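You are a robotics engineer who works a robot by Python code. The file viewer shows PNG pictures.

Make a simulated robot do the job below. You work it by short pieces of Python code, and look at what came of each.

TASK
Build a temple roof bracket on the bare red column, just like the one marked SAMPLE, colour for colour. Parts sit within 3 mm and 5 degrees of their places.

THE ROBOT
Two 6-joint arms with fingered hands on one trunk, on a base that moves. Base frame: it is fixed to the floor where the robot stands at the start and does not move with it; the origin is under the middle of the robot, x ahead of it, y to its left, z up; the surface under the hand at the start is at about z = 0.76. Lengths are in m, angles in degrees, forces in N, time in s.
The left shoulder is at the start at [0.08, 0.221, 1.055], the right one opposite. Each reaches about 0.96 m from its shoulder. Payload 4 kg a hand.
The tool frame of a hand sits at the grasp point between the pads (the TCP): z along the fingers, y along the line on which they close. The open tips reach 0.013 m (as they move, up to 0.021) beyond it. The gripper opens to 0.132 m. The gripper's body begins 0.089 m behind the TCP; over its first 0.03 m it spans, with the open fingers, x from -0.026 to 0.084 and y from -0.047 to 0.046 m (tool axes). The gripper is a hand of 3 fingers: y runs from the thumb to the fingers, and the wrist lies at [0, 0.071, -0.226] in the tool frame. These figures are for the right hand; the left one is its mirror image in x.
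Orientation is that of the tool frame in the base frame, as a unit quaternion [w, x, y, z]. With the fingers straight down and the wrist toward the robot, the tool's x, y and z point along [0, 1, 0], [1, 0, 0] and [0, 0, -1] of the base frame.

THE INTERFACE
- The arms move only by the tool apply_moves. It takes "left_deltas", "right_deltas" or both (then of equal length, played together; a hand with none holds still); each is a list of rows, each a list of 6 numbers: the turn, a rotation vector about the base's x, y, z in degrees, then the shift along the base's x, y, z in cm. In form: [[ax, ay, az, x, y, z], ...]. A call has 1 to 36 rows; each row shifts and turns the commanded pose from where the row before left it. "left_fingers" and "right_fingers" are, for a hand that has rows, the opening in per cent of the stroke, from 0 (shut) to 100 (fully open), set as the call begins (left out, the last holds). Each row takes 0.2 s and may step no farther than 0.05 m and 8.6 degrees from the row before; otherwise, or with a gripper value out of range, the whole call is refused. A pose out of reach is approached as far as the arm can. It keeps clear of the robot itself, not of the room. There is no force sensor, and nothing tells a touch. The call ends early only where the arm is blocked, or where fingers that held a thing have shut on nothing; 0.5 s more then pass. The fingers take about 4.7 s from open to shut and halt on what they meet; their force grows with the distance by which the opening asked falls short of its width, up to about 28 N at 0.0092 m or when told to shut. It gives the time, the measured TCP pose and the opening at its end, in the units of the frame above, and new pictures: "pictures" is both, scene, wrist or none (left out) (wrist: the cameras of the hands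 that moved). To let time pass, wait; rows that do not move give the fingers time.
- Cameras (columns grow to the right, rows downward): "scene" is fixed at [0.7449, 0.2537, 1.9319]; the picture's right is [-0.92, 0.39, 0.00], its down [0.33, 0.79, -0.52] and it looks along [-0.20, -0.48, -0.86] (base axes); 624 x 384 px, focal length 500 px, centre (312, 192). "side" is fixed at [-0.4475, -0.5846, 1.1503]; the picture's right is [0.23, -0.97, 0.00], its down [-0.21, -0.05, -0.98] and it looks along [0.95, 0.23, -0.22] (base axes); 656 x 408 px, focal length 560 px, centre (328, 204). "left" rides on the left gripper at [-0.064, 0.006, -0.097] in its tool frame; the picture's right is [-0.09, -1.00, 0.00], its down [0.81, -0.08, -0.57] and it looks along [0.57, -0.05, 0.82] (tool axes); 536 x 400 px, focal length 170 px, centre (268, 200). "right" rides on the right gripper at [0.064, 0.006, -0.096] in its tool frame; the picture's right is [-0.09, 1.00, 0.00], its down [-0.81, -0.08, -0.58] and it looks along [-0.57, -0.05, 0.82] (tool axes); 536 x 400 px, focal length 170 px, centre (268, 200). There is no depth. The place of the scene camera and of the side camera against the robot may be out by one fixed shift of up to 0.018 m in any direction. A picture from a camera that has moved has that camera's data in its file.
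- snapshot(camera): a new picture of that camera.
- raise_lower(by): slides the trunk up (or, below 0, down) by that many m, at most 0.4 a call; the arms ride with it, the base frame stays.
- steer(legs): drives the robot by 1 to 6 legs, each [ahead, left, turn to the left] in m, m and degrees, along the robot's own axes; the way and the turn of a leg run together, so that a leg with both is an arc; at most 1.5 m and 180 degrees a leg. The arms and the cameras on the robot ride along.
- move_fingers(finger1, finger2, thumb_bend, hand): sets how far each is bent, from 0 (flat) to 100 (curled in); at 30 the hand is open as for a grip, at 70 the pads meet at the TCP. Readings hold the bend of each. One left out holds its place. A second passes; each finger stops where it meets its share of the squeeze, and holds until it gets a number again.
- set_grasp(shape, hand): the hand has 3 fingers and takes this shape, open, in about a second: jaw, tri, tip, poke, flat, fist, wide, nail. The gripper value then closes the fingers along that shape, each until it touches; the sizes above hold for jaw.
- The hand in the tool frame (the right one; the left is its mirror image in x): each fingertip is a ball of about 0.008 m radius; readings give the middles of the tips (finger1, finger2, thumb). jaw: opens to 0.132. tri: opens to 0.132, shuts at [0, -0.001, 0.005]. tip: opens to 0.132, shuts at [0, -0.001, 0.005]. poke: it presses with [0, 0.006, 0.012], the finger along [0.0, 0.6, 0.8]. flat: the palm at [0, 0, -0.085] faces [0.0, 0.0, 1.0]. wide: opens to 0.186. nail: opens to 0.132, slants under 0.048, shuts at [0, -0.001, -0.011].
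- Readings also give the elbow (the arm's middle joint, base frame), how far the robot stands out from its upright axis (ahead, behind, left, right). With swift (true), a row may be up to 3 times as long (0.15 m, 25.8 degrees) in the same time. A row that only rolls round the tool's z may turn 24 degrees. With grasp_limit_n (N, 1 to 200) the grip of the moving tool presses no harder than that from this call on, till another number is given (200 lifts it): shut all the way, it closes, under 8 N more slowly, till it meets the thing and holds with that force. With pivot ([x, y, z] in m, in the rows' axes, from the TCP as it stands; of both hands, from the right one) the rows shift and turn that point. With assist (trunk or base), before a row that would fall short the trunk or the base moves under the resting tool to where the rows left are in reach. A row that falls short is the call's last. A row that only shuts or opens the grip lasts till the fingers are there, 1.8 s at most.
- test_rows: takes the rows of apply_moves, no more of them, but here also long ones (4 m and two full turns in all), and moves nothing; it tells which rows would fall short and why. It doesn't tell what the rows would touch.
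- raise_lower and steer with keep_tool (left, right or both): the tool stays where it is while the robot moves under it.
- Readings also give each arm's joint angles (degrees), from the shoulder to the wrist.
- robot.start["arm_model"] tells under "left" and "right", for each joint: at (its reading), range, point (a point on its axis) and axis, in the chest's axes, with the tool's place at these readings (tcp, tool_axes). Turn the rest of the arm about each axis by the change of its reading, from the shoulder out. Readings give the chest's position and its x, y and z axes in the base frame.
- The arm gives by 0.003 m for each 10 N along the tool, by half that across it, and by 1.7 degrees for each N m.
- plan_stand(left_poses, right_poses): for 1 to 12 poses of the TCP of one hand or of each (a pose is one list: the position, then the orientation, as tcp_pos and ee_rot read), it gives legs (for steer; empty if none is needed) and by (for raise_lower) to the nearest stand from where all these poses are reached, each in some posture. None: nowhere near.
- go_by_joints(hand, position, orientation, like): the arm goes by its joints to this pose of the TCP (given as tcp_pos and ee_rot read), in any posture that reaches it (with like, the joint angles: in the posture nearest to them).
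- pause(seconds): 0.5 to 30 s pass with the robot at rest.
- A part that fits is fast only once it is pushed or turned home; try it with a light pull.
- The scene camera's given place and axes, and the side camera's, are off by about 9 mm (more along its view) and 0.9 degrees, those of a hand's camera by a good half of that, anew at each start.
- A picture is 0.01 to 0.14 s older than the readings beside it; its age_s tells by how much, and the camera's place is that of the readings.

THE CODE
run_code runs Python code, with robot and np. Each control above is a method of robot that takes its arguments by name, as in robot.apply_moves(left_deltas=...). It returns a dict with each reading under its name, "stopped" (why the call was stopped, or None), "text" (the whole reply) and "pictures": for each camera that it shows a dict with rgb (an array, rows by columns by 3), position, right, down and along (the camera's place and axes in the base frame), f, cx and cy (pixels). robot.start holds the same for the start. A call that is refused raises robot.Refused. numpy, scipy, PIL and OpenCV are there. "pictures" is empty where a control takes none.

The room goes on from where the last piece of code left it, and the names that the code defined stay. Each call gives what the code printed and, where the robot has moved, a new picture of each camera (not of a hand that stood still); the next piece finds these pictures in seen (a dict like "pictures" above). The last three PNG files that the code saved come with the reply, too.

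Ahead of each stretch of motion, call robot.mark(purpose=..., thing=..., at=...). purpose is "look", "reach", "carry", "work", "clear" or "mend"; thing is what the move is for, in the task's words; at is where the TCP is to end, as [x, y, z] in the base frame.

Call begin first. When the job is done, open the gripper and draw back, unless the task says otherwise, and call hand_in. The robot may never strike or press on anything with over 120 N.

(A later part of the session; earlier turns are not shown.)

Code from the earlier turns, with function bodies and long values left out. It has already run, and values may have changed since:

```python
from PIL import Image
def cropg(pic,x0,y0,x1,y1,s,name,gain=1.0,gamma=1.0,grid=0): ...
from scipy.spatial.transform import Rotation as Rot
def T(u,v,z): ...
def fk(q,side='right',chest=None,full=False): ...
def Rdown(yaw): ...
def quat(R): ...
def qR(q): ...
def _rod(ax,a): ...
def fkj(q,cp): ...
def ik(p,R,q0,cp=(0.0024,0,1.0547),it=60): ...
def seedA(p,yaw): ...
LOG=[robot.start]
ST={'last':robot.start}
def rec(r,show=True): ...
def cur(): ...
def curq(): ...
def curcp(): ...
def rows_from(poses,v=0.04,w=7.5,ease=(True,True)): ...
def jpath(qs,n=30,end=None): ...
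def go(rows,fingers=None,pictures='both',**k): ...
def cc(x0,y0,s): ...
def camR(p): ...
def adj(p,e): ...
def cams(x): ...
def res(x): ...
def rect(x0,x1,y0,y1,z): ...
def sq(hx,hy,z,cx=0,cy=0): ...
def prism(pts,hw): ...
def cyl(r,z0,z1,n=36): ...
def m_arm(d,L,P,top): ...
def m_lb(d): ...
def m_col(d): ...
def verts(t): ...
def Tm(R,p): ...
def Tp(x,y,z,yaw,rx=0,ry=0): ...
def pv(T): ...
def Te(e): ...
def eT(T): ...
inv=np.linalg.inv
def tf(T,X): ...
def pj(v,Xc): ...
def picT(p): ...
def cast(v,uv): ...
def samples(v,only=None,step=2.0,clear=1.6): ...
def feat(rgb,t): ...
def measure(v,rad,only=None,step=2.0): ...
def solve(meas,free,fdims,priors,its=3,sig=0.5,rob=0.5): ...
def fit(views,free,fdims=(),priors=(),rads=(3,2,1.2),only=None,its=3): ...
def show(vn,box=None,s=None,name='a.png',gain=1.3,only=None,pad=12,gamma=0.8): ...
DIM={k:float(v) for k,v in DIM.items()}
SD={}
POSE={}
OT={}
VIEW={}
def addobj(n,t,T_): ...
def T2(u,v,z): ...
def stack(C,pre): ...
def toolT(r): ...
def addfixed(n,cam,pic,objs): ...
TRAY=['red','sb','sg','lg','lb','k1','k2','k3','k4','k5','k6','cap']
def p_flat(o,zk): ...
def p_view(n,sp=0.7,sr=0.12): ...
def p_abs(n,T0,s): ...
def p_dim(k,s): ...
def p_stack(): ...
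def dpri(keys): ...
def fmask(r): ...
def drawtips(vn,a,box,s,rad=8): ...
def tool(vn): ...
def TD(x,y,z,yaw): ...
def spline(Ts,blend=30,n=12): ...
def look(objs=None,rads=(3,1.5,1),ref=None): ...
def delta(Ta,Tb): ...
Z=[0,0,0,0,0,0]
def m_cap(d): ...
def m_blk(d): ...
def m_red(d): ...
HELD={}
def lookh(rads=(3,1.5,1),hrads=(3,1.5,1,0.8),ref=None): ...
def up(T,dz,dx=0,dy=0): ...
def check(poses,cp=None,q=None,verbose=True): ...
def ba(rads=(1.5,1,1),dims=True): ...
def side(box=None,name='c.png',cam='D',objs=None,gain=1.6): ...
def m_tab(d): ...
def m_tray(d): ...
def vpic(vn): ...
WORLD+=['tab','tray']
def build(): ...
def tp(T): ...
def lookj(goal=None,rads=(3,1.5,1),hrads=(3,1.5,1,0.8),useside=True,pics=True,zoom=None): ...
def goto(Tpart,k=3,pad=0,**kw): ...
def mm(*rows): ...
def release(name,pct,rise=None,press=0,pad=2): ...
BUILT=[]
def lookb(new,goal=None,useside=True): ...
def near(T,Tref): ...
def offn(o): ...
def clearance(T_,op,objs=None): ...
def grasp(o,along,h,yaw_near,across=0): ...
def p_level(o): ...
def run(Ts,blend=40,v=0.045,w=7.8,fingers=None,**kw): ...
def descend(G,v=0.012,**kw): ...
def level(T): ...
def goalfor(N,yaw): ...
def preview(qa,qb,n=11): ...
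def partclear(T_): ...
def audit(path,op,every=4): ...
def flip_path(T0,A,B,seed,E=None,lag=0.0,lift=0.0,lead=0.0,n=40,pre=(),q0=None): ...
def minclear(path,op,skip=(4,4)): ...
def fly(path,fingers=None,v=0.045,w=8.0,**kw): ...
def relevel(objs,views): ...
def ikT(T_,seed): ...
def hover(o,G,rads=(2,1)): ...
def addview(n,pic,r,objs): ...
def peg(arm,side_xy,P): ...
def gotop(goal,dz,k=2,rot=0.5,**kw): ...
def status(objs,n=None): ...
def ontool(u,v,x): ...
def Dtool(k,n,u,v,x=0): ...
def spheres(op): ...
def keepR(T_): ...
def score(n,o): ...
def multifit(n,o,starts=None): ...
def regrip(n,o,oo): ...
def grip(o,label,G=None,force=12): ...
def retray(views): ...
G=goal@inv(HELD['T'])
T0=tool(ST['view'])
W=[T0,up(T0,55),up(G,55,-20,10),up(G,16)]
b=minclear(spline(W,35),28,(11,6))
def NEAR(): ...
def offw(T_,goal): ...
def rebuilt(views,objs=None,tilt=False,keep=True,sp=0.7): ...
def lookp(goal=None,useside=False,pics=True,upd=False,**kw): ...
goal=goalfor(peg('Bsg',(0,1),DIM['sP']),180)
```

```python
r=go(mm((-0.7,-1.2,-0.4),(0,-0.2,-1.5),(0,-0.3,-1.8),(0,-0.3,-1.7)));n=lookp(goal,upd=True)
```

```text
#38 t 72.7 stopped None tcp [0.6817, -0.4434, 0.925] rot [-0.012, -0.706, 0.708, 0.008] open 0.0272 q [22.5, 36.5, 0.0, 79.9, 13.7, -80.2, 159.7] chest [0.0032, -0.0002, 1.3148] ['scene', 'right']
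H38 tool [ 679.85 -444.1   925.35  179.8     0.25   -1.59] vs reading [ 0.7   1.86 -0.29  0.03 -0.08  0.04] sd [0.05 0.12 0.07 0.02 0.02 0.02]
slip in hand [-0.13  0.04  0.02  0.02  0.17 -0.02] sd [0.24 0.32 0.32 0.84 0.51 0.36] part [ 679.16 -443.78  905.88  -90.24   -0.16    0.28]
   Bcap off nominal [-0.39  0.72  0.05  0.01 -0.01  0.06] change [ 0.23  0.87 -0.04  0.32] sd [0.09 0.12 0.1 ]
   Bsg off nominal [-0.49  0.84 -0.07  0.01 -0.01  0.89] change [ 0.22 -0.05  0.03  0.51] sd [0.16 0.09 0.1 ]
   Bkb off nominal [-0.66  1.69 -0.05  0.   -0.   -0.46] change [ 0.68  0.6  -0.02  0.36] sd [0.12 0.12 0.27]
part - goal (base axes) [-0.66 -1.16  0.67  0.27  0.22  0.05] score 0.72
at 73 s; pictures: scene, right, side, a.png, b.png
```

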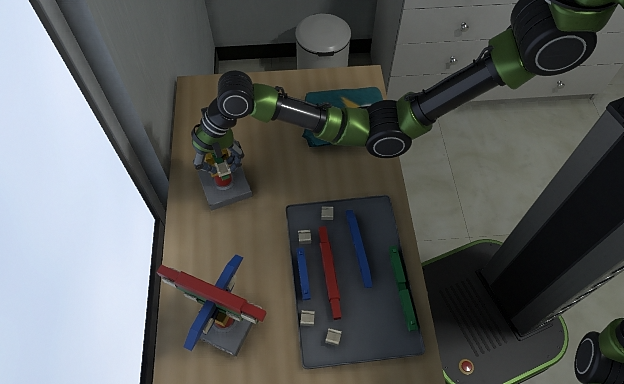

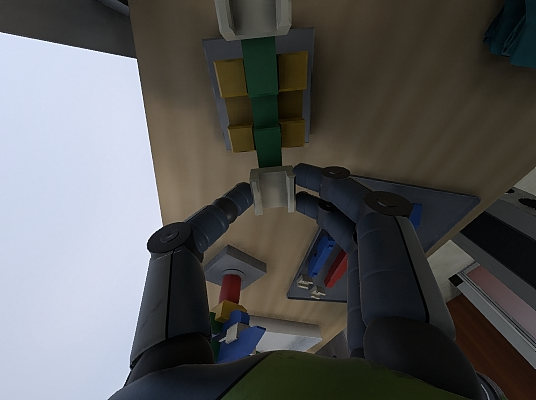

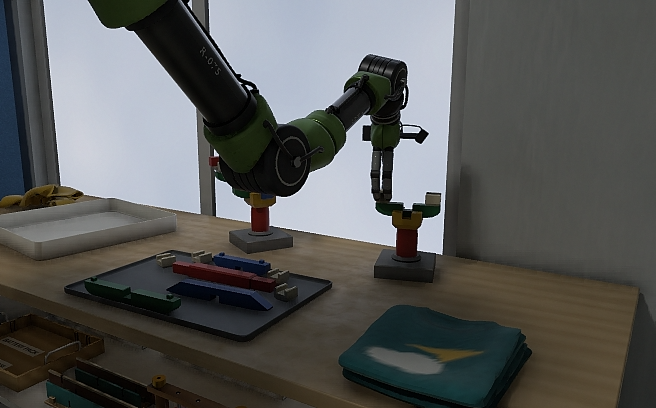

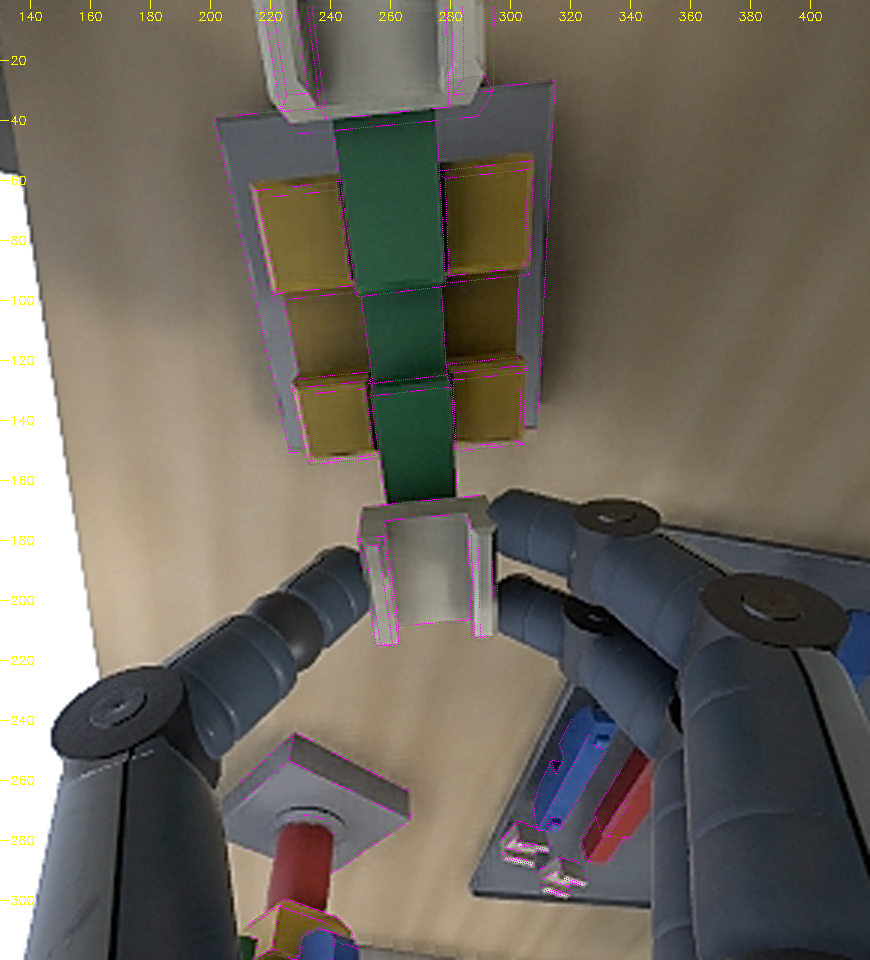

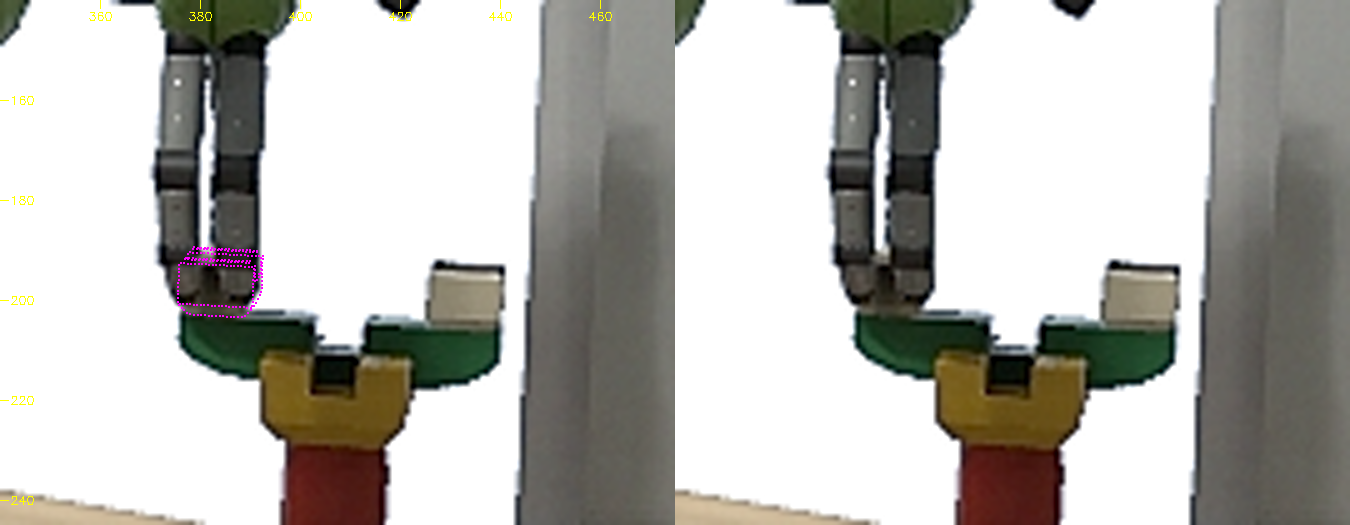

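```python
def ANCH(): return [o for o in WORLD if o not in TRAY and (o not in BUILT or o=='Bcap')]
def p_seat(o):
    z=stack(POSE['col'],'B')[o][1][2,3];return ([o],lambda:np.r_[POSE[o][2,:2]/0.001,(POSE[o][2,3]-z)/0.15])
def survey(n=None,extra=(),objs=None,sp=1.0):
    n=n or ST['view'];k='D'+n[1:];VIEW[k]['skip']=[x for x in VIEW[k]['objs'] if x not in BUILT]
    def cam():
        if HELD and n==ST['view']: POSE[HELD['obj']]=tool(n)@HELD['T']
    fit([n],[n],[],[p_view(n)],rads=(3,1.5,1),only=ANCH());cam()
    for o in objs or BUILT[1:]:
        if len(samples(VIEW[n],[o])[0])<15: continue
        P0=POSE[o].copy();res=[]
        for e in [(0,0),(1,0),(-1,0),(0,1),(0,-1)]:
            POSE[o]=P0@Tp(*e,0,0);fit([n,k],[o],[],[p_seat(o),p_abs(o,P0,[sp,sp,sp,9,9,2])],only=[o],rads=(2,1.2,0.9),its=2);res.append((score(n,o),POSE[o].copy()))
        POSE[o]=max(res,key=lambda r:r[0])[1]
    rebuilt([n,k]+list(extra),sp=0.4);print('  scores',{o:round(score(n,o),2) for o in BUILT})
POSE['Bcap']=up(POSE['Bcap'],0,-0.23,-0.87)@Tp(0,0,0,-0.3)
for o in ('Bsg','Bkb'): POSE[o]=up(POSE[o],0,0,-1.3)
survey();print(offw(POSE[HELD['obj']],goalfor(peg('Bsg',(0,1),DIM['sP']),180)),offw(POSE[HELD['obj']],goalfor(stack(POSE['col'],'B')['Bka'][1],180)))
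show(n,(190,0,340,230),5)
```

```text
Bcap off nominal [-0.42 -0.21  0.04  0.   -0.    0.04] change [ 0.19 -0.06 -0.    0.28] sd [0.09 0.1  0.07]
   Bsg off nominal [-0.5  -0.15 -0.05  0.01 -0.    0.91] change [ 0.22 -0.03 -0.02  0.04] sd [0.13 0.09 0.09]
   Bkb off nominal [ 0.65  0.61 -0.03  0.01 -0.   -0.15] change [ 0.27 -0.04 -0.01  0.04] sd [0.1  0.1  0.17]
  scores {'Bcap': 0.67, 'Bsg': 0.57, 'Bkb': 0.69}
[-0.4   0.33  0.78  0.2   0.22 -0.49] [-1.7   0.19  0.74  0.21  0.21  0.42]
at 73 s; pictures: a.png
```

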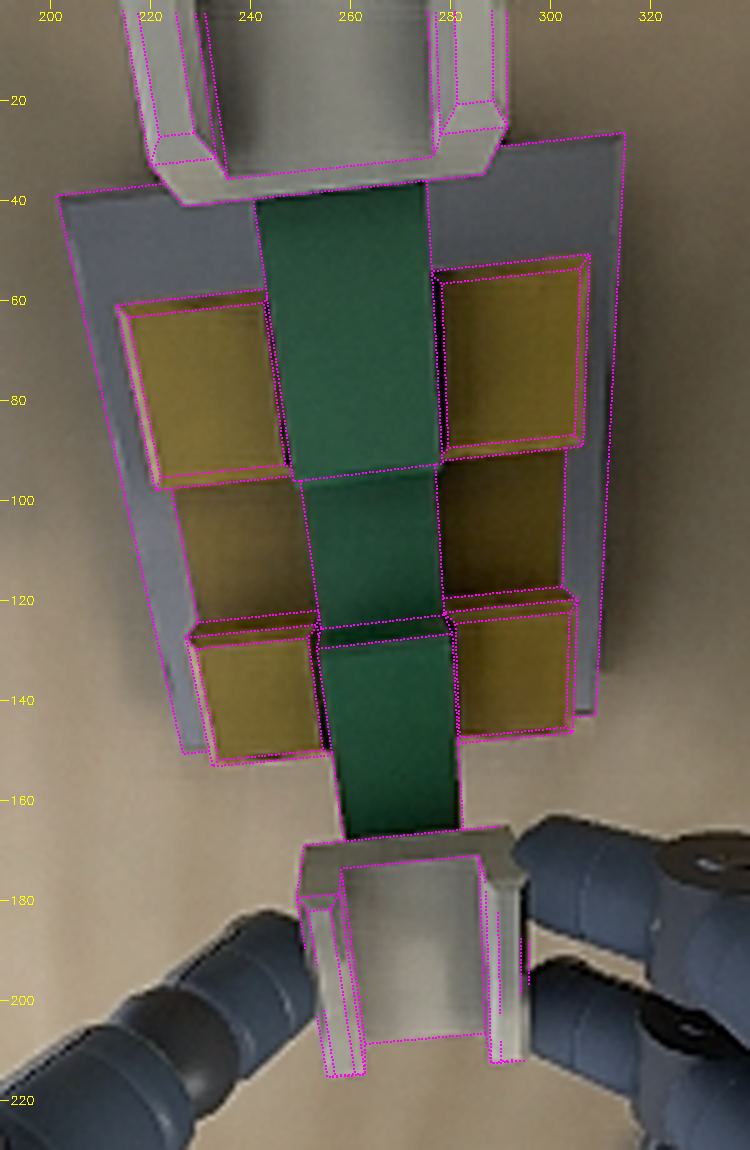

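```python
def lookp(goal=None,useside=False,pics=True,upd=False,nom=None,**kw):
    import io,contextlib
    with contextlib.redirect_stdout(io.StringIO()) as f:
        n=lookh(ref=ANCH() if upd else NEAR())
    L=f.getvalue().split('\n');print(L[0]);print(L[2]);o=HELD['obj'];k='D'+n[1:]
    addfixed(k,'D',robot.snapshot(camera='side')['pictures']['side'],VIEW[n]['objs'])
    if upd: survey(n,**kw)
    VIEW[k]['skip']=[x for x in VIEW[k]['objs'] if x!=o]
    if goal is not None: print('part - goal (base axes)',offw(POSE[o],goal),'score',round(score(n,o),2))
    if useside:
        st=fit([n,k],[n,o],[],[p_view(n),p_abs(o,POSE[o],[10]*6)],rads=(1.5,1),only=NEAR()+[o]);HELD['T']=inv(tool(n))@POSE[o]
        if goal is not None: print('part - goal, with side ',offw(POSE[o],goal),st.get((k,o)))
    if nom: print('part - nominal',offw(POSE[o],near(stack(POSE['col'],'B')[nom][1],POSE[o])))
    if pics:
        show(n,(130,0,420,320),3,name='a.png');box=(340,140,475,245)
        Image.fromarray(np.hstack([show(k,box,5,None,1.6),cropg(VIEW[k],*box,5,None,1.6,0.8)])).save('b.png')
    return n
r=go(mm((1.1,0,-0.4)));n=lookp(upd=True,nom='Bka',pics=False)
```

```text
#39 t 73.4 stopped None tcp [0.6803, -0.4437, 0.9256] rot [-0.012, -0.706, 0.708, 0.008] open 0.0272 q [22.5, 36.7, 0.0, 79.5, 13.7, -80.1, 159.6] chest [0.0031, -0.0003, 1.3148] ['scene', 'right']
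H39 tool [ 681.36 -443.81  925.2   179.8     0.34   -1.66] vs reading [ 0.11 -1.07  0.37 -0.04  0.01  0.03] sd [0.07 0.09 0.07 0.02 0.02 0.02]
slip in hand [ 0.17  0.11  0.03  0.28 -0.32 -0.15] sd [0.24 0.32 0.33 0.86 0.52 0.35] part [ 680.76 -443.7   905.76  -90.39    0.04   -0.13]
   Bcap off nominal [-0.42 -0.23  0.05  0.   -0.01  0.09] change [-0.01 -0.03  0.    0.05] sd [0.09 0.1  0.07]
   Bsg off nominal [-0.33 -1.12 -0.08  0.   -0.01  0.39] change [ 0.   -0.03 -0.   -0.  ] sd [0.13 0.09 0.09]
   Bkb off nominal [ 0.35 -0.42  0.01  0.01 -0.01 -0.57] change [ 0.   -0.02 -0.   -0.  ] sd [0.1  0.1  0.15]
  scores {'Bcap': 0.68, 'Bsg': 0.57, 'Bkb': 0.73}
part - nominal [-0.37 -0.77  0.63 -0.12 -0.04  0.26]
at 73 s; pictures: scene, side
```

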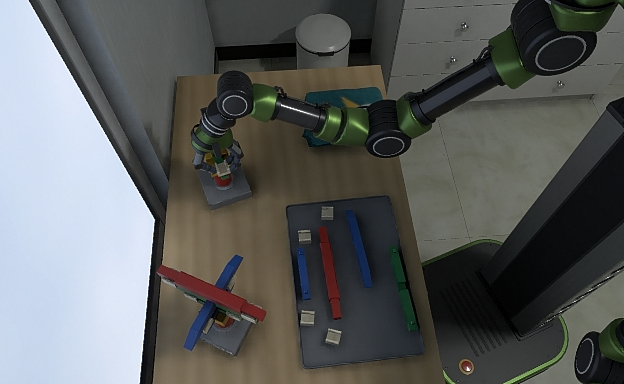

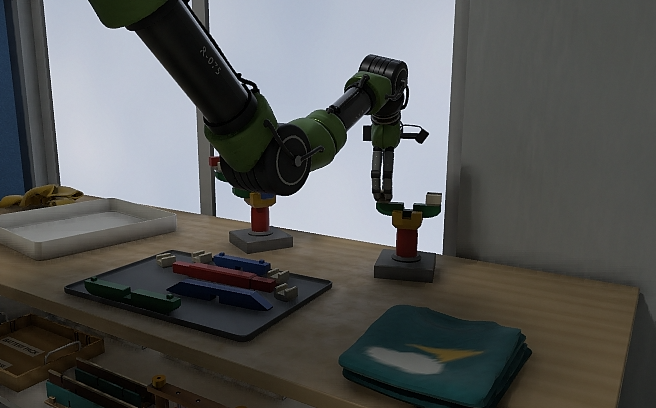

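```python
r=go(mm((0.25,0.9,-0.1)));n=lookp(upd=True,nom='Bka',pics=False);show(n,(190,0,340,230),5)
```

```text
#40 t 74.0 stopped None tcp [0.6806, -0.4433, 0.9252] rot [-0.012, -0.706, 0.708, 0.008] open 0.0262 q [22.5, 36.7, 0.0, 79.5, 13.7, -80.0, 159.6] chest [0.0031, -0.0003, 1.3148] ['scene', 'right']
H40 tool [ 681.59 -443.6   924.71  179.81    0.32   -1.61] vs reading [ 0.29 -1.01  0.46  0.01 -0.01  0.02] sd [0.07 0.09 0.07 0.02 0.02 0.02]
slip in hand [ 0.27  0.16  0.16 -2.02 -0.32 -0.11] sd [0.26 0.31 0.36 0.84 0.53 0.34] part [ 681.17 -443.75  905.43  -90.48   -1.93   -0.43]
   Bcap off nominal [-0.37 -0.15  0.04 -0.    0.    0.07] change [ 0.05  0.09 -0.   -0.02] sd [0.09 0.1  0.07]
   Bsg off nominal [-0.14 -0.24 -0.08 -0.01 -0.01  0.01] change [ 0.04  0.03 -0.02  0.  ] sd [0.12 0.09 0.09]
   Bkb off nominal [ 0.26 -0.14  0.06 -0.01 -0.01 -0.96] change [ 0.05  0.09 -0.01 -0.  ] sd [0.1  0.1  0.14]
  scores {'Bcap': 0.68, 'Bsg': 0.56, 'Bkb': 0.76}
part - nominal [ 0.09 -0.72  0.3  -0.41  1.94  0.15]
at 74 s; pictures: scene, side, a.png
```

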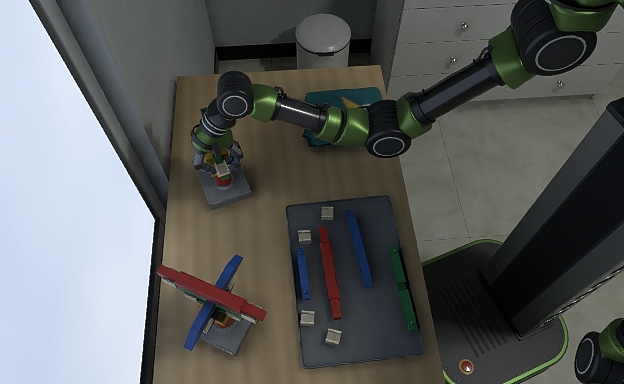

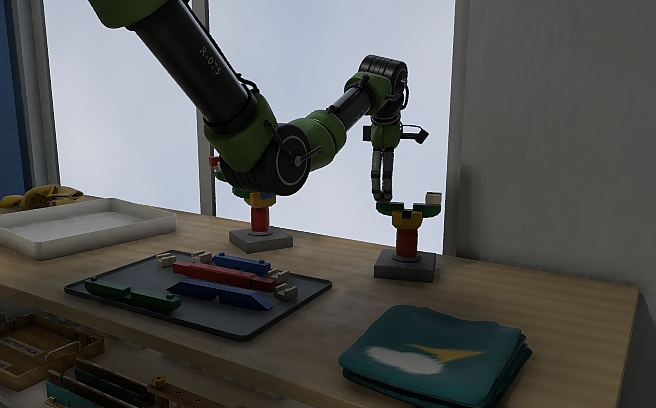

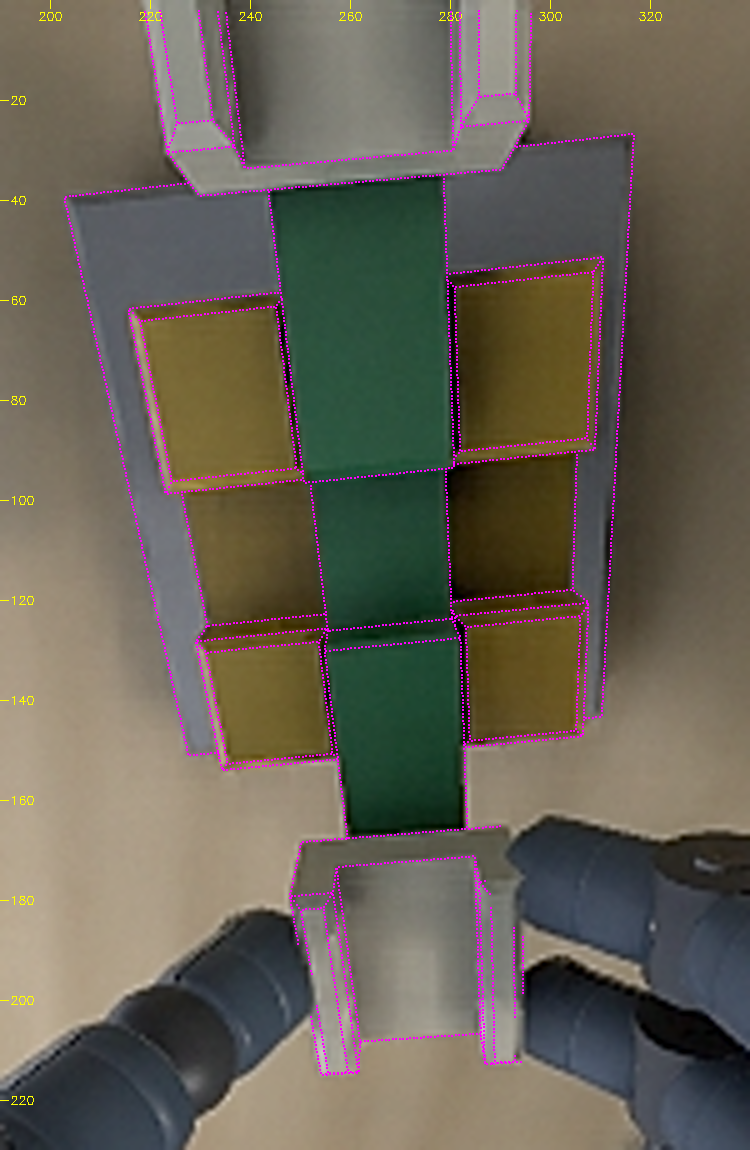

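```python
def lookr(new,pics=True):
    import io,contextlib
    c=pv(POSE[new]);POSE[new]=Tp(c[0],c[1],stack(POSE['col'],'B')[new][1][2,3],c[3])
    with contextlib.redirect_stdout(io.StringIO()) as f: n=look(ref=ANCH())
    print(f.getvalue().split('\n')[0]);k='D'+n[1:]
    addfixed(k,'D',robot.snapshot(camera='side')['pictures']['side'],VIEW[n]['objs']);survey(n)
    P0=POSE[new].copy();fit([n,k],[new],[],[p_abs(new,P0,[2]*6)],only=[new],rads=(2,1.2,1));print('free fit',new,offn(new),'sd',SD[new].round(2));POSE[new]=P0
    if pics:
        show(n,(130,0,420,320),3,name='a.png');box=(340,140,475,245)
        Image.fromarray(np.hstack([show(k,box,5,None,1.6),cropg(VIEW[k],*box,5,None,1.6,0.8)])).save('b.png')
    return n
r=release('Bka',31,rise=34,pad=1);n=lookr('Bka')
```

```text
#41 t 76.3 stopped None tcp [0.6825, -0.4433, 0.9587] rot [-0.012, -0.706, 0.708, 0.008] open 0.0408 q [22.4, 38.8, 0.0, 81.7, 13.5, -84.2, 160.7] chest [0.0032, -0.0003, 1.3148] ['scene', 'right']
H41 tool [ 682.36 -443.34  959.01  179.79    0.35   -1.64] vs reading [ 0.04  0.15 -0.3  -0.02  0.02  0.05] sd [0.09 0.14 0.09 0.02 0.02 0.02]
   Bcap off nominal [-0.4  -0.1   0.05  0.01 -0.    0.14] change [-0.03  0.05  0.    0.07] sd [0.11 0.1  0.1 ]
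   Bsg off nominal [-0.13 -0.3  -0.07  0.   -0.01  0.11] change [-0.02 -0.01 -0.   -0.  ] sd [0.14 0.1  0.14]
   Bkb off nominal [ 0.31 -0.18  0.01  0.01 -0.   -0.93] change [-0.02  0.04 -0.01 -0.  ] sd [0.1  0.11 0.19]
   Bka off nominal [ 0.14  0.02 -0.05  0.01 -0.    0.45] change [-0.02  0.03 -0.    0.01] sd [0.14 0.11 0.35]
  scores {'Bcap': 0.65, 'Bsg': 0.54, 'Bkb': 0.82, 'Bka': 0.62}
free fit Bka [-0.17  0.15 -0.39  0.01  0.84  0.69] sd [0.2  0.33 0.27 0.89 0.59 0.4 ]
at 76 s; pictures: scene, right, side, a.png, b.png
```

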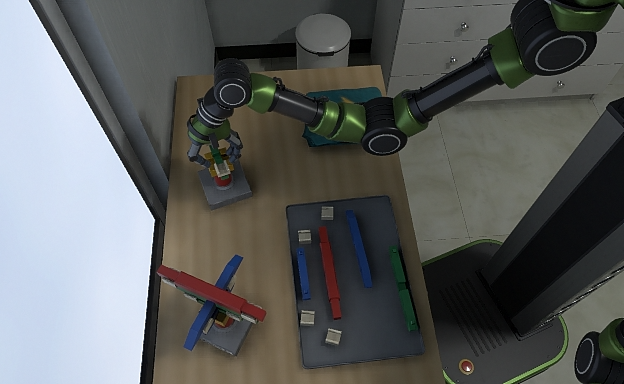

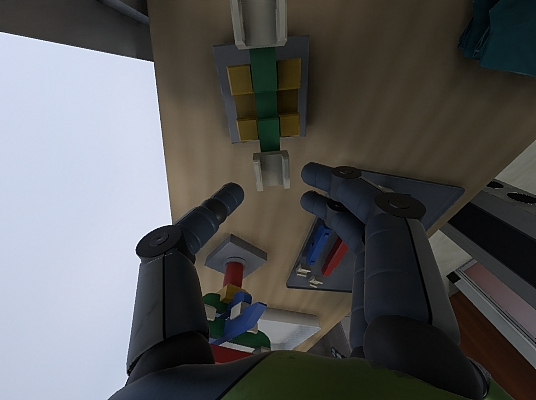

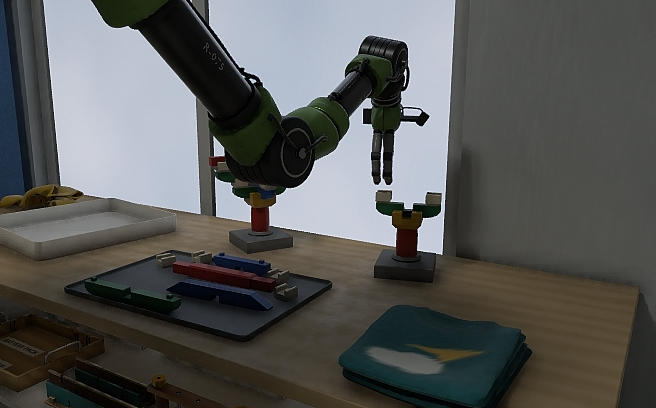

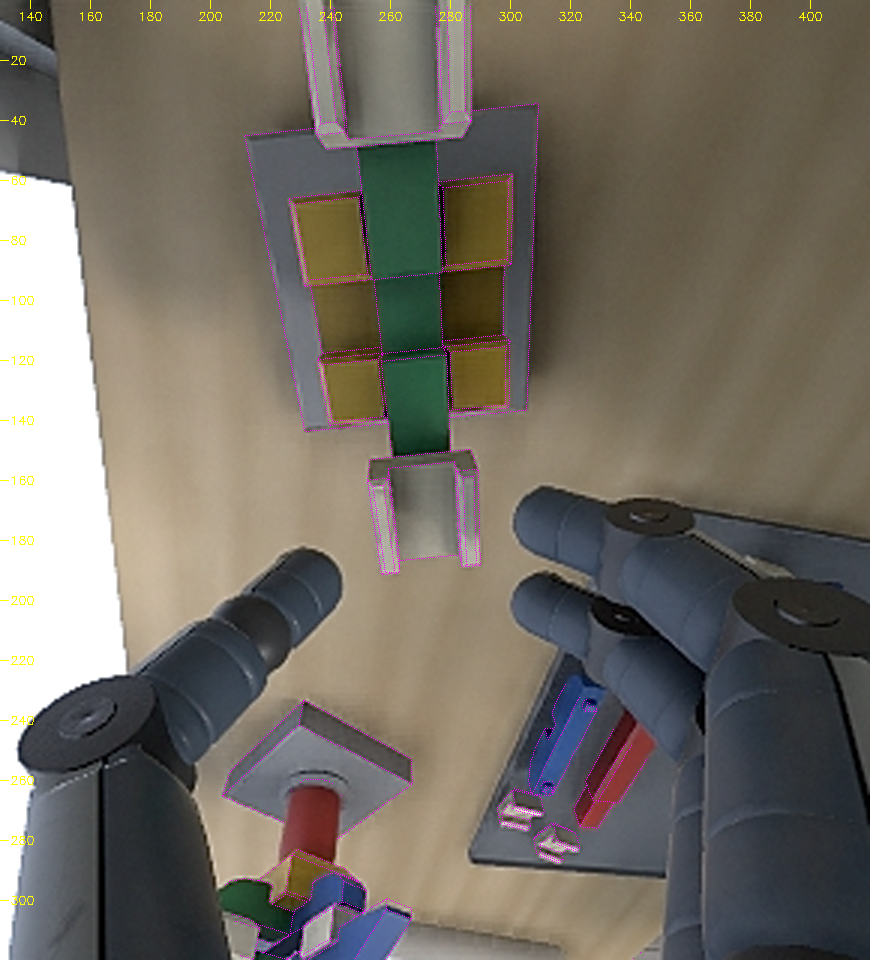

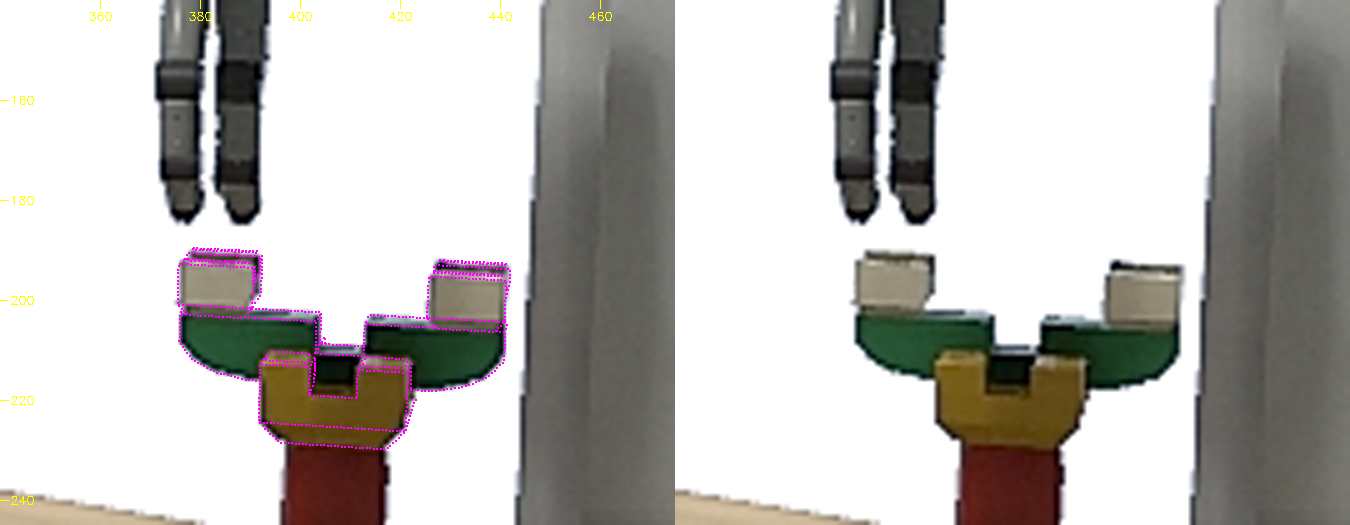

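```python
G=grasp('sb',40,19.5,165);print(tp(G),clearance(G,26),ikT(G,[-14,12,95,160,70,30]))
Gp=near(stack(POSE['col'],'B')['Bsb'][1],Tp(0,0,0,0))@inv(POSE['sb'])@G;print(tp(Gp),clearance(Gp,15),clearance(Gp,28),ikT(Gp,[18,55,40,142,80,70]))
T0=tool(ST['view'])
for lag,lead,lift in [(-0.6,-0.7,0),(-1,-0.9,0),(-1,-0.9,5)]:
    path,Q=flip_path(T0,up(T0,8,-10,0),up(G,105,-50,-40)@Tp(0,0,0,8),[-10,12,110,158,90,25],E=up(G,22),lag=lag,lead=lead,lift=lift)
    minclear(path,35,(0,0));print(len(rows_from(path,v=0.045,w=8)),np.array([p for p,_ in path]).max(0))
audit(path,30)
```

```text
[ 594.65 -130.    789.1   164.64   -0.      0.  ] {'tray': (3.5, 'th'), 'sb': (4.6, 'f1'), 'red': (12.5, 'f1'), 'tab': (15.8, 'f1'), 'k5': (37.3, 'f2')} (array([-14.,  13.,  93., 161.,  71.,  30.]), True)
[ 720.56 -493.4   903.33   89.36   -0.      0.01] {'Bcap': (-1.6, 'f1'), 'Bka': (2.2, 'f1'), 'Bsg': (11.2, 'f1'), 'Bkb': (14.1, 'th'), 'col': (31.4, 'f1')} {'Bcap': (-1.6, 'f1'), 'Bka': (2.3, 'f1'), 'Bsg': (11.3, 'f1'), 'Bkb': (14.2, 'th'), 'col': (33.3, 'f1')} (array([ 17.,  54.,  42., 142.,  84.,  73.]), True)
from [ 23.  38.  84.  13. -86. 161.] to [-11.  10. 115. 159.  91.  28.]
[('sb', (14.9, 'f1')), ('Bka', (20.5, 'th')), ('red', (24.7, 'f1')), ('tray', (25.2, 'th')), ('tab', (37.8, 'f1'))] [('Xlb', (82.9, 'f2'))]
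30 [ 0.7883 -0.13    1.1818]
from [ 23.  38.  84.  13. -86. 161.] to [-11.  10. 115. 159.  91.  28.]
[('sb', (14.9, 'f1')), ('Bka', (20.5, 'th')), ('red', (24.7, 'f1')), ('tray', (25.2, 'th')), ('tab', (37.8, 'f1'))] [('Xlb', (86.8, 'th'))]
31 [ 0.7688 -0.13    1.1761]
from [ 23.  38.  84.  13. -86. 161.] to [-11.  10. 115. 159.  91.  28.]
[('sb', (14.9, 'f1')), ('Bka', (20.5, 'th')), ('red', (24.7, 'f1')), ('tray', (25.2, 'th')), ('tab', (37.8, 'f1'))] [('Xlb', (85.8, 'th'))]
32 [ 0.7811 -0.13    1.2351]
[ 682. -443.  959.] tilt 2 ('Bka', (19.5, 'th')) 
[ 723. -425.  995.] tilt 17 ('Bka', (47.9, 'f2')) 
[ 769. -400. 1061.] tilt 42 ('Bka', (114.4, 'f2')) 
[ 781. -386. 1141.] tilt 64 ('Bka', (181.5, 'f2')) 
[ 765. -390. 1208.] tilt 82 ('Bka', (218.5, 'wrist')) 
[ 738. -408. 1235.] tilt 90 ('Bka', (225.5, 'wrist')) 
[ 715. -421. 1211.] tilt 86 ('Bka', (225.1, 'f1')) 
[ 700. -407. 1141.] tilt 71 ('Bka', (173.1, 'f1')) 
[ 679. -352. 1047.] tilt 50 ('Bka', (116.9, 'f1')) 
[ 630. -263.  957.] tilt 25 ('Xlb', (87.6, 'f2')) 
[ 556. -176.  895.] tilt 0 ('sb', (88.5, 'th')) 
[ 570. -150.  853.] tilt 0 ('sb', (49.3, 'th')) 
[ 595. -130.  811.] tilt 0 ('sb', (13.1, 'f1')) 
[ 595. -130.  811.] tilt 0 ('sb', (13.1, 'f1'))
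at 76 s; pictures: none, as the robot has not moved
```

```python
G=grasp('sb',45,18.5,165);print(tp(G),clearance(G,26))
Gp=near(stack(POSE['col'],'B')['Bsb'][1],Tp(0,0,0,0))@inv(POSE['sb'])@G;print(tp(Gp),clearance(Gp,28))
path,Q=flip_path(T0,up(T0,8,-10,0),up(G,105,-45,-40)@Tp(0,0,0,8),[-10,12,110,158,90,25],E=up(G,24),lag=-1,lead=-0.9,lift=-2)
b=minclear(path,35,(0,0));assert b[0][1][0]>8
robot.mark(purpose='reach',thing='short blue arm',at=list(G[:3,3]/1000))
r=fly(path,fingers=19.5);G=hover('sb',G)
```

```text
[ 595.98 -125.18  788.1   164.64   -0.      0.  ] {'tray': (2.5, 'th'), 'sb': (4.6, 'f1'), 'red': (11.8, 'f1'), 'tab': (14.8, 'f1'), 'k5': (32.4, 'f2')}
[ 725.56 -493.46  902.33   89.36   -0.      0.01] {'Bcap': (-0.0, 'f1'), 'Bka': (7.2, 'f1'), 'Bsg': (16.3, 'f1'), 'Bkb': (19.1, 'th'), 'col': (34.3, 'f1')}
from [ 23.  38.  84.  13. -86. 161.] to [-12.  11. 113. 158.  90.  28.]
[('sb', (15.6, 'f1')), ('Bka', (20.5, 'th')), ('red', (25.4, 'f1')), ('tray', (26.2, 'th')), ('k5', (37.7, 'f2'))] [('Xlb', (83.3, 'th'))]
30 every row is in reach
#42 t 83.4 stopped None tcp [0.5949, -0.1221, 0.8101] rot [0.002, -0.606, 0.795, -0.003] open 0.0253 q [-14.7, 13.3, 0.0, 96.2, 160.2, 74.0, 29.5] chest [0.0027, 0.001, 1.3141] ['scene', 'right']
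H42 tool [ 593.73 -123.13  810.5   164.69    0.14    0.3 ] vs reading [ 1.3   0.85 -0.41 -0.11  0.11 -0.05] sd [0.03 0.05 0.03 0.02 0.01 0.01]
{'red': (416, 0.13), 'sb': (256, 0.2), 'lg': (157, 0.23), 'lb': (238, 0.16), 'k5': (116, 0.19), 'k6': (106, 0.31), 'Xcol': (317, 0.29), 'Xcap': (84, 0.14), 'Xsg': (56, 0.26)}
part update [-0.25 -0.11  0.06 -0.   -0.01  0.04]
tool in grasp frame [ -1.64   2.78 -22.33   0.3    0.14  -0.01] [[0.0122, 0.0209, 0.0053], [-0.0124, 0.0208, 0.006], [0.0005, -0.0217, 0.0043]]
at 83 s; pictures: scene, right, side, a.png
```

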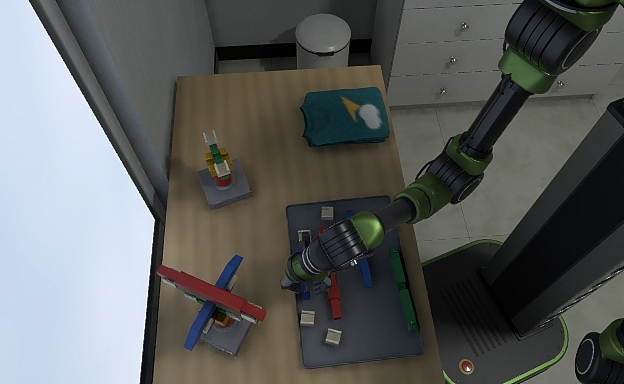

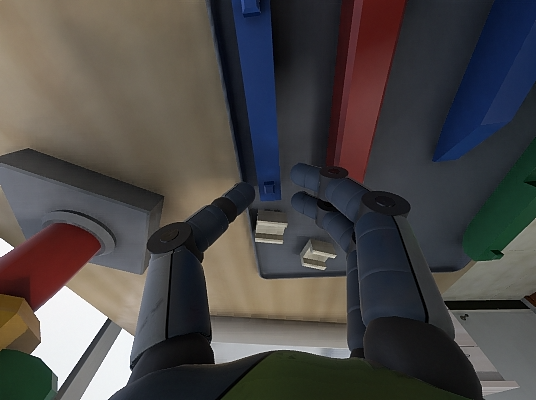

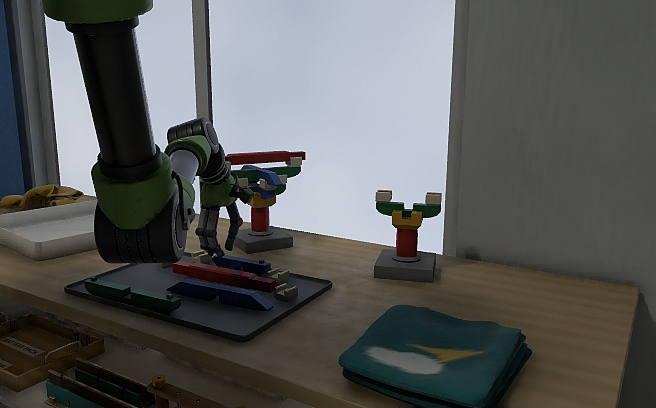

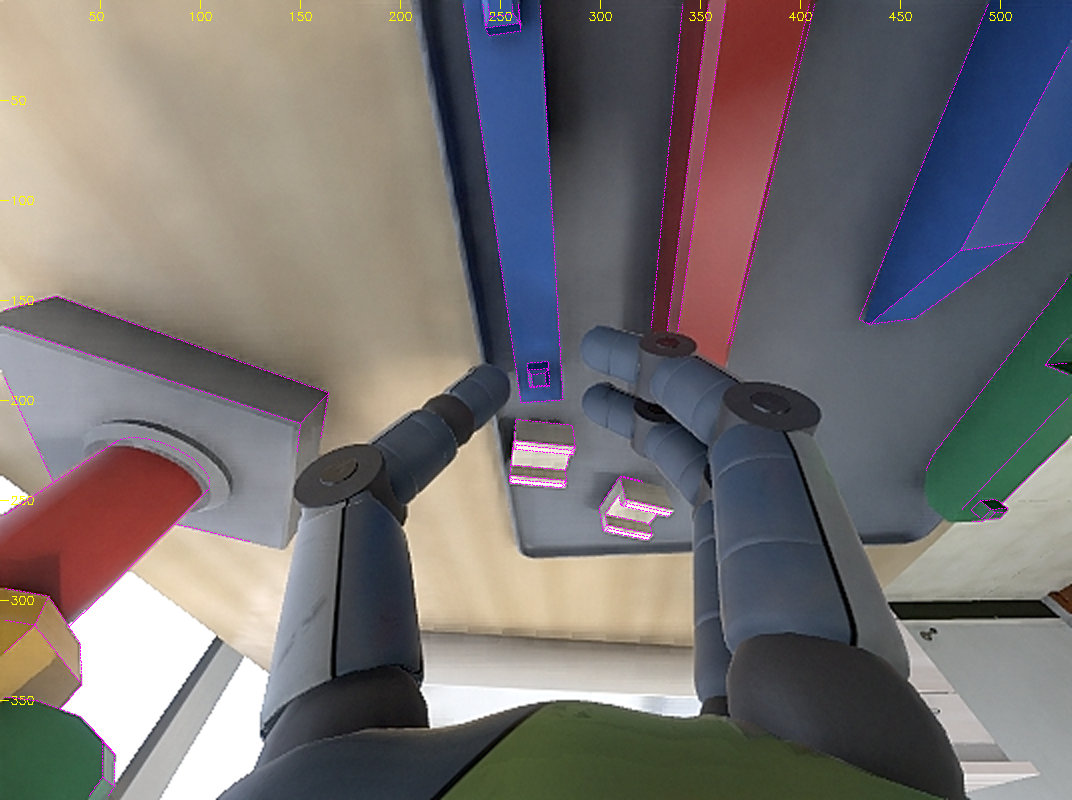

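```python
def descend2(G,mid=12,v=0.010,**kw):
    return go(rows_from(spline([tool(ST['view']),up(G,mid),G],blend=4),v=v),**kw)
G=up(G,1.5);r=descend2(G);n=look();e=eT(inv(G)@tool(n));print(e)
assert np.abs(e[:3]).max()<3.5
G2=keepR(G);G2[2,3]=tool(n)[2,3]
n=grip('sb','short blue arm',G2 if abs(e[1])>1.2 else None,force=12)
```

```text
#43 t 84.5 stopped None tcp [0.5962, -0.1277, 0.7909] rot [-0.002, -0.606, 0.796, 0.0] open 0.0253 q [-13.9, 13.3, 0.0, 92.9, 160.6, 71.2, 29.8] chest [0.0027, 0.0009, 1.3141] ['scene', 'right']
H43 tool [ 597.15 -128.09  791.1   164.72    0.2    -0.28] vs reading [ 0.12 -1.02 -0.2  -0.14  0.01 -0.16] sd [0.02 0.05 0.02 0.02 0.01 0.01]
{'red': (359, 0.19), 'sb': (291, 0.16), 'lg': (102, 0.21), 'lb': (186, 0.17), 'k5': (147, 0.2), 'k6': (104, 0.23), 'Xcol': (278, 0.25), 'Xcap': (38, 0.17)}
[ 2.243  -1.8215 -1.4278 -0.278   0.2036 -0.042 ]
#44 t 85.4 stopped None tcp [0.5972, -0.1254, 0.7899] rot [-0.002, -0.606, 0.796, 0.0] open 0.0141 q [-14.2, 13.2, 0.0, 93.0, 160.4, 71.3, 30.1] chest [0.0028, 0.0009, 1.3141] ['scene', 'right']
[[0.0115, 0.0153, 0.0061], [-0.0124, 0.0149, 0.0053], [0.0003, -0.016, 0.0036]]
H44 tool [ 596.31 -125.94  790.81  164.73    0.29   -0.26] vs reading [ 0.76  0.72 -0.91 -0.12  0.11 -0.17] sd [0.04 0.05 0.03 0.02 0.01 0.01]
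{'red': (380, 0.13), 'lg': (118, 0.21), 'lb': (179, 0.11), 'k5': (148, 0.17), 'k6': (86, 0.15), 'Xcol': (281, 0.17), 'Xcap': (33, 0.26)}
scores [0.84, 0.92, 0.79, 0.84, 0.84, 0.92, 0.84]
moved [ 0.81 -0.52  0.77 -0.38 -0.03 -0.11] sd [0.05 0.34 0.13 0.76 0.23 0.04] {('H44', 'sb@44'): (256, 0.09)} tcp in part [43.8 -0.  25.1]
at 85 s; pictures: scene, right, side, a.png
```

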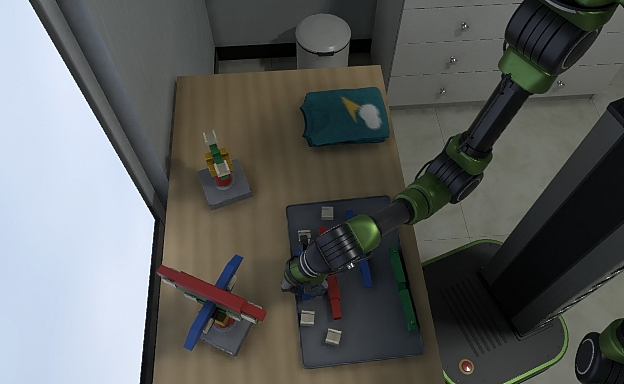

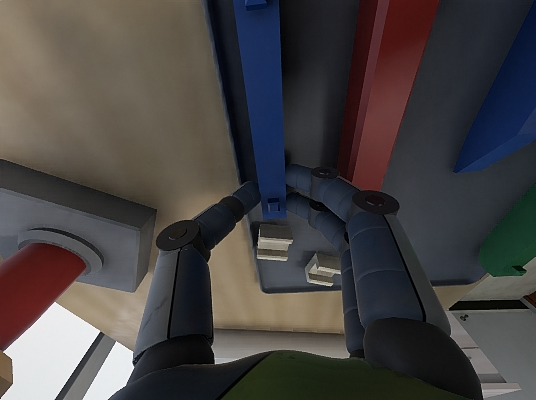

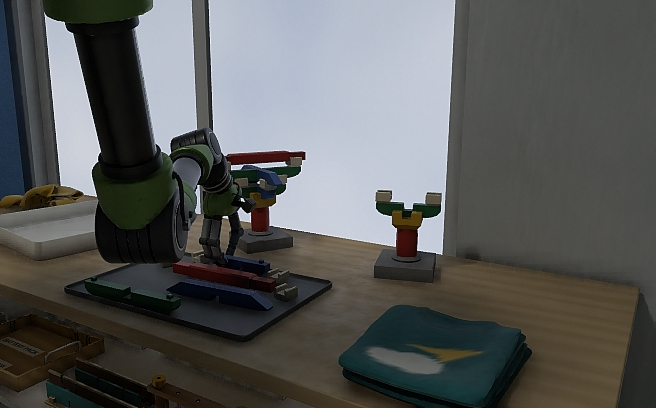

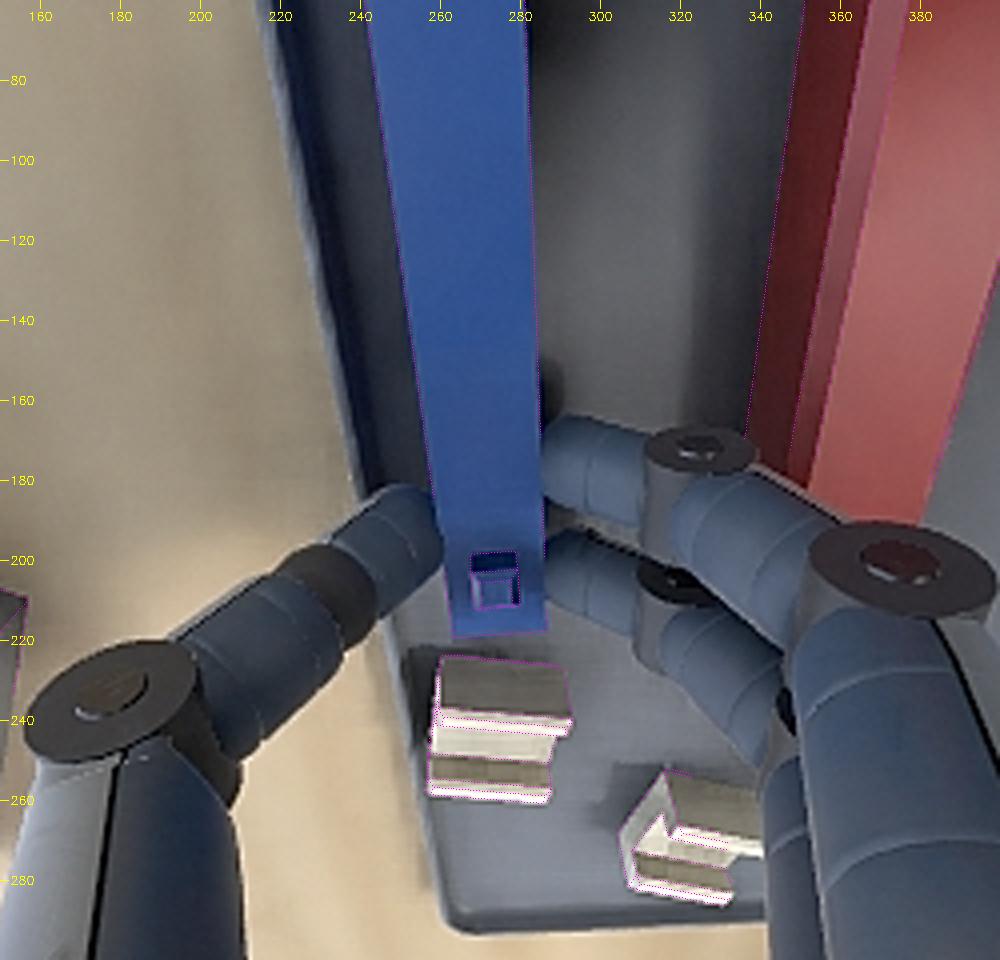

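```python
def cross_goal(low,sup_y,yaw,z):
    """blue arm: along its length centred on the green arm, across it at sup_y"""
    C=POSE['col'];a=tf(inv(C),POSE[low][:3,3]);return C@Tp(a[0],sup_y,z-C[2,3],yaw)
oc,og=offn('Bcap'),offn('Bsg')
goal=goalfor(cross_goal('Bsg',(oc[1]+og[1])/2,oc[5],POSE['Bsg'][2,3]),90);G=goal@inv(HELD['T']);print(tp(G))
robot.mark(purpose='carry',thing='short blue arm',at=list(G[:3,3]/1000))
T0=tool(ST['view']);W=[T0,up(T0,60),TD(610,-330,960,115),up(G,78),up(G,33)]
b=minclear(spline(W,35),16,(11,3));assert b[0][1][0]>8
r=run(W,blend=35);n=lookp(goal,useside=True,upd=True)
```

```text
[ 724.24 -493.54  904.12   89.66    0.32   -0.64]
[('Bsg', (13.2, 'part')), ('Bka', (18.5, 'part')), ('Bkb', (25.8, 'part')), ('tray', (26.1, 'part')), ('Bcap', (38.7, 'f1'))] [('Xlb', (55.4, 'th'))]
bad 0 of 78 min [-14.  13.  44. 142.  71.  25.] max [ 18.  57. 103. 162. 102.  70.] end [ 18.  57.  44. 143.  88.  70.]
15 every row is in reach
#45 t 89.1 stopped None tcp [0.7239, -0.4952, 0.9378] rot [0.002, 0.002, 1.0, 0.004] open 0.0149 q [17.8, 55.5, 0.0, 46.3, 142.8, 88.0, 69.2] chest [0.0038, 0.0002, 1.3142] ['scene', 'right']
H45 tool [ 724.77 -495.88  938.18   89.78   -0.09   -0.52] vs reading [-0.88 -0.67 -0.39 -0.06  0.13 -0.  ] sd [0.09 0.14 0.09 0.03 0.02 0.01]
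slip in hand [ 0.3  -0.53 -0.13 -2.09 -0.84 -0.04] sd [0.06 0.34 0.13 0.76 0.22 0.04] part [ 681.45 -496.16  912.68   -0.42   -2.21   -1.25]
   Bcap off nominal [-0.4  -0.06  0.02  0.01 -0.01  0.13] change [ 0.    0.03 -0.03 -0.  ] sd [0.11 0.12 0.1 ]
   Bsg off nominal [-0.12 -0.36 -0.1   0.   -0.    0.08] change [ 0.02 -0.   -0.   -0.01] sd [0.27 0.12 0.1 ]
   Bkb off nominal [ 0.27 -0.09 -0.13  0.01  0.   -0.95] change [ 0.01 -0.01  0.01 -0.  ] sd [0.12 0.12 0.16]
   Bka off nominal [ 0.13  0.03 -0.08  0.   -0.    0.2 ] change [ 0.03  0.07  0.03 -0.  ] sd [0.12 0.12 0.13]
  scores {'Bcap': 0.57, 'Bsg': 0.67, 'Bkb': 0.6, 'Bka': 0.72}
part - goal (base axes) [ 1.02 -2.97 33.77 -2.23 -1.22  0.05] score 0.79
part - goal, with side  [ 1.02 -2.89 33.76 -2.05 -1.26  0.06] (44, 0.12)
at 89 s; pictures: scene, right, side, a.png, b.png
```

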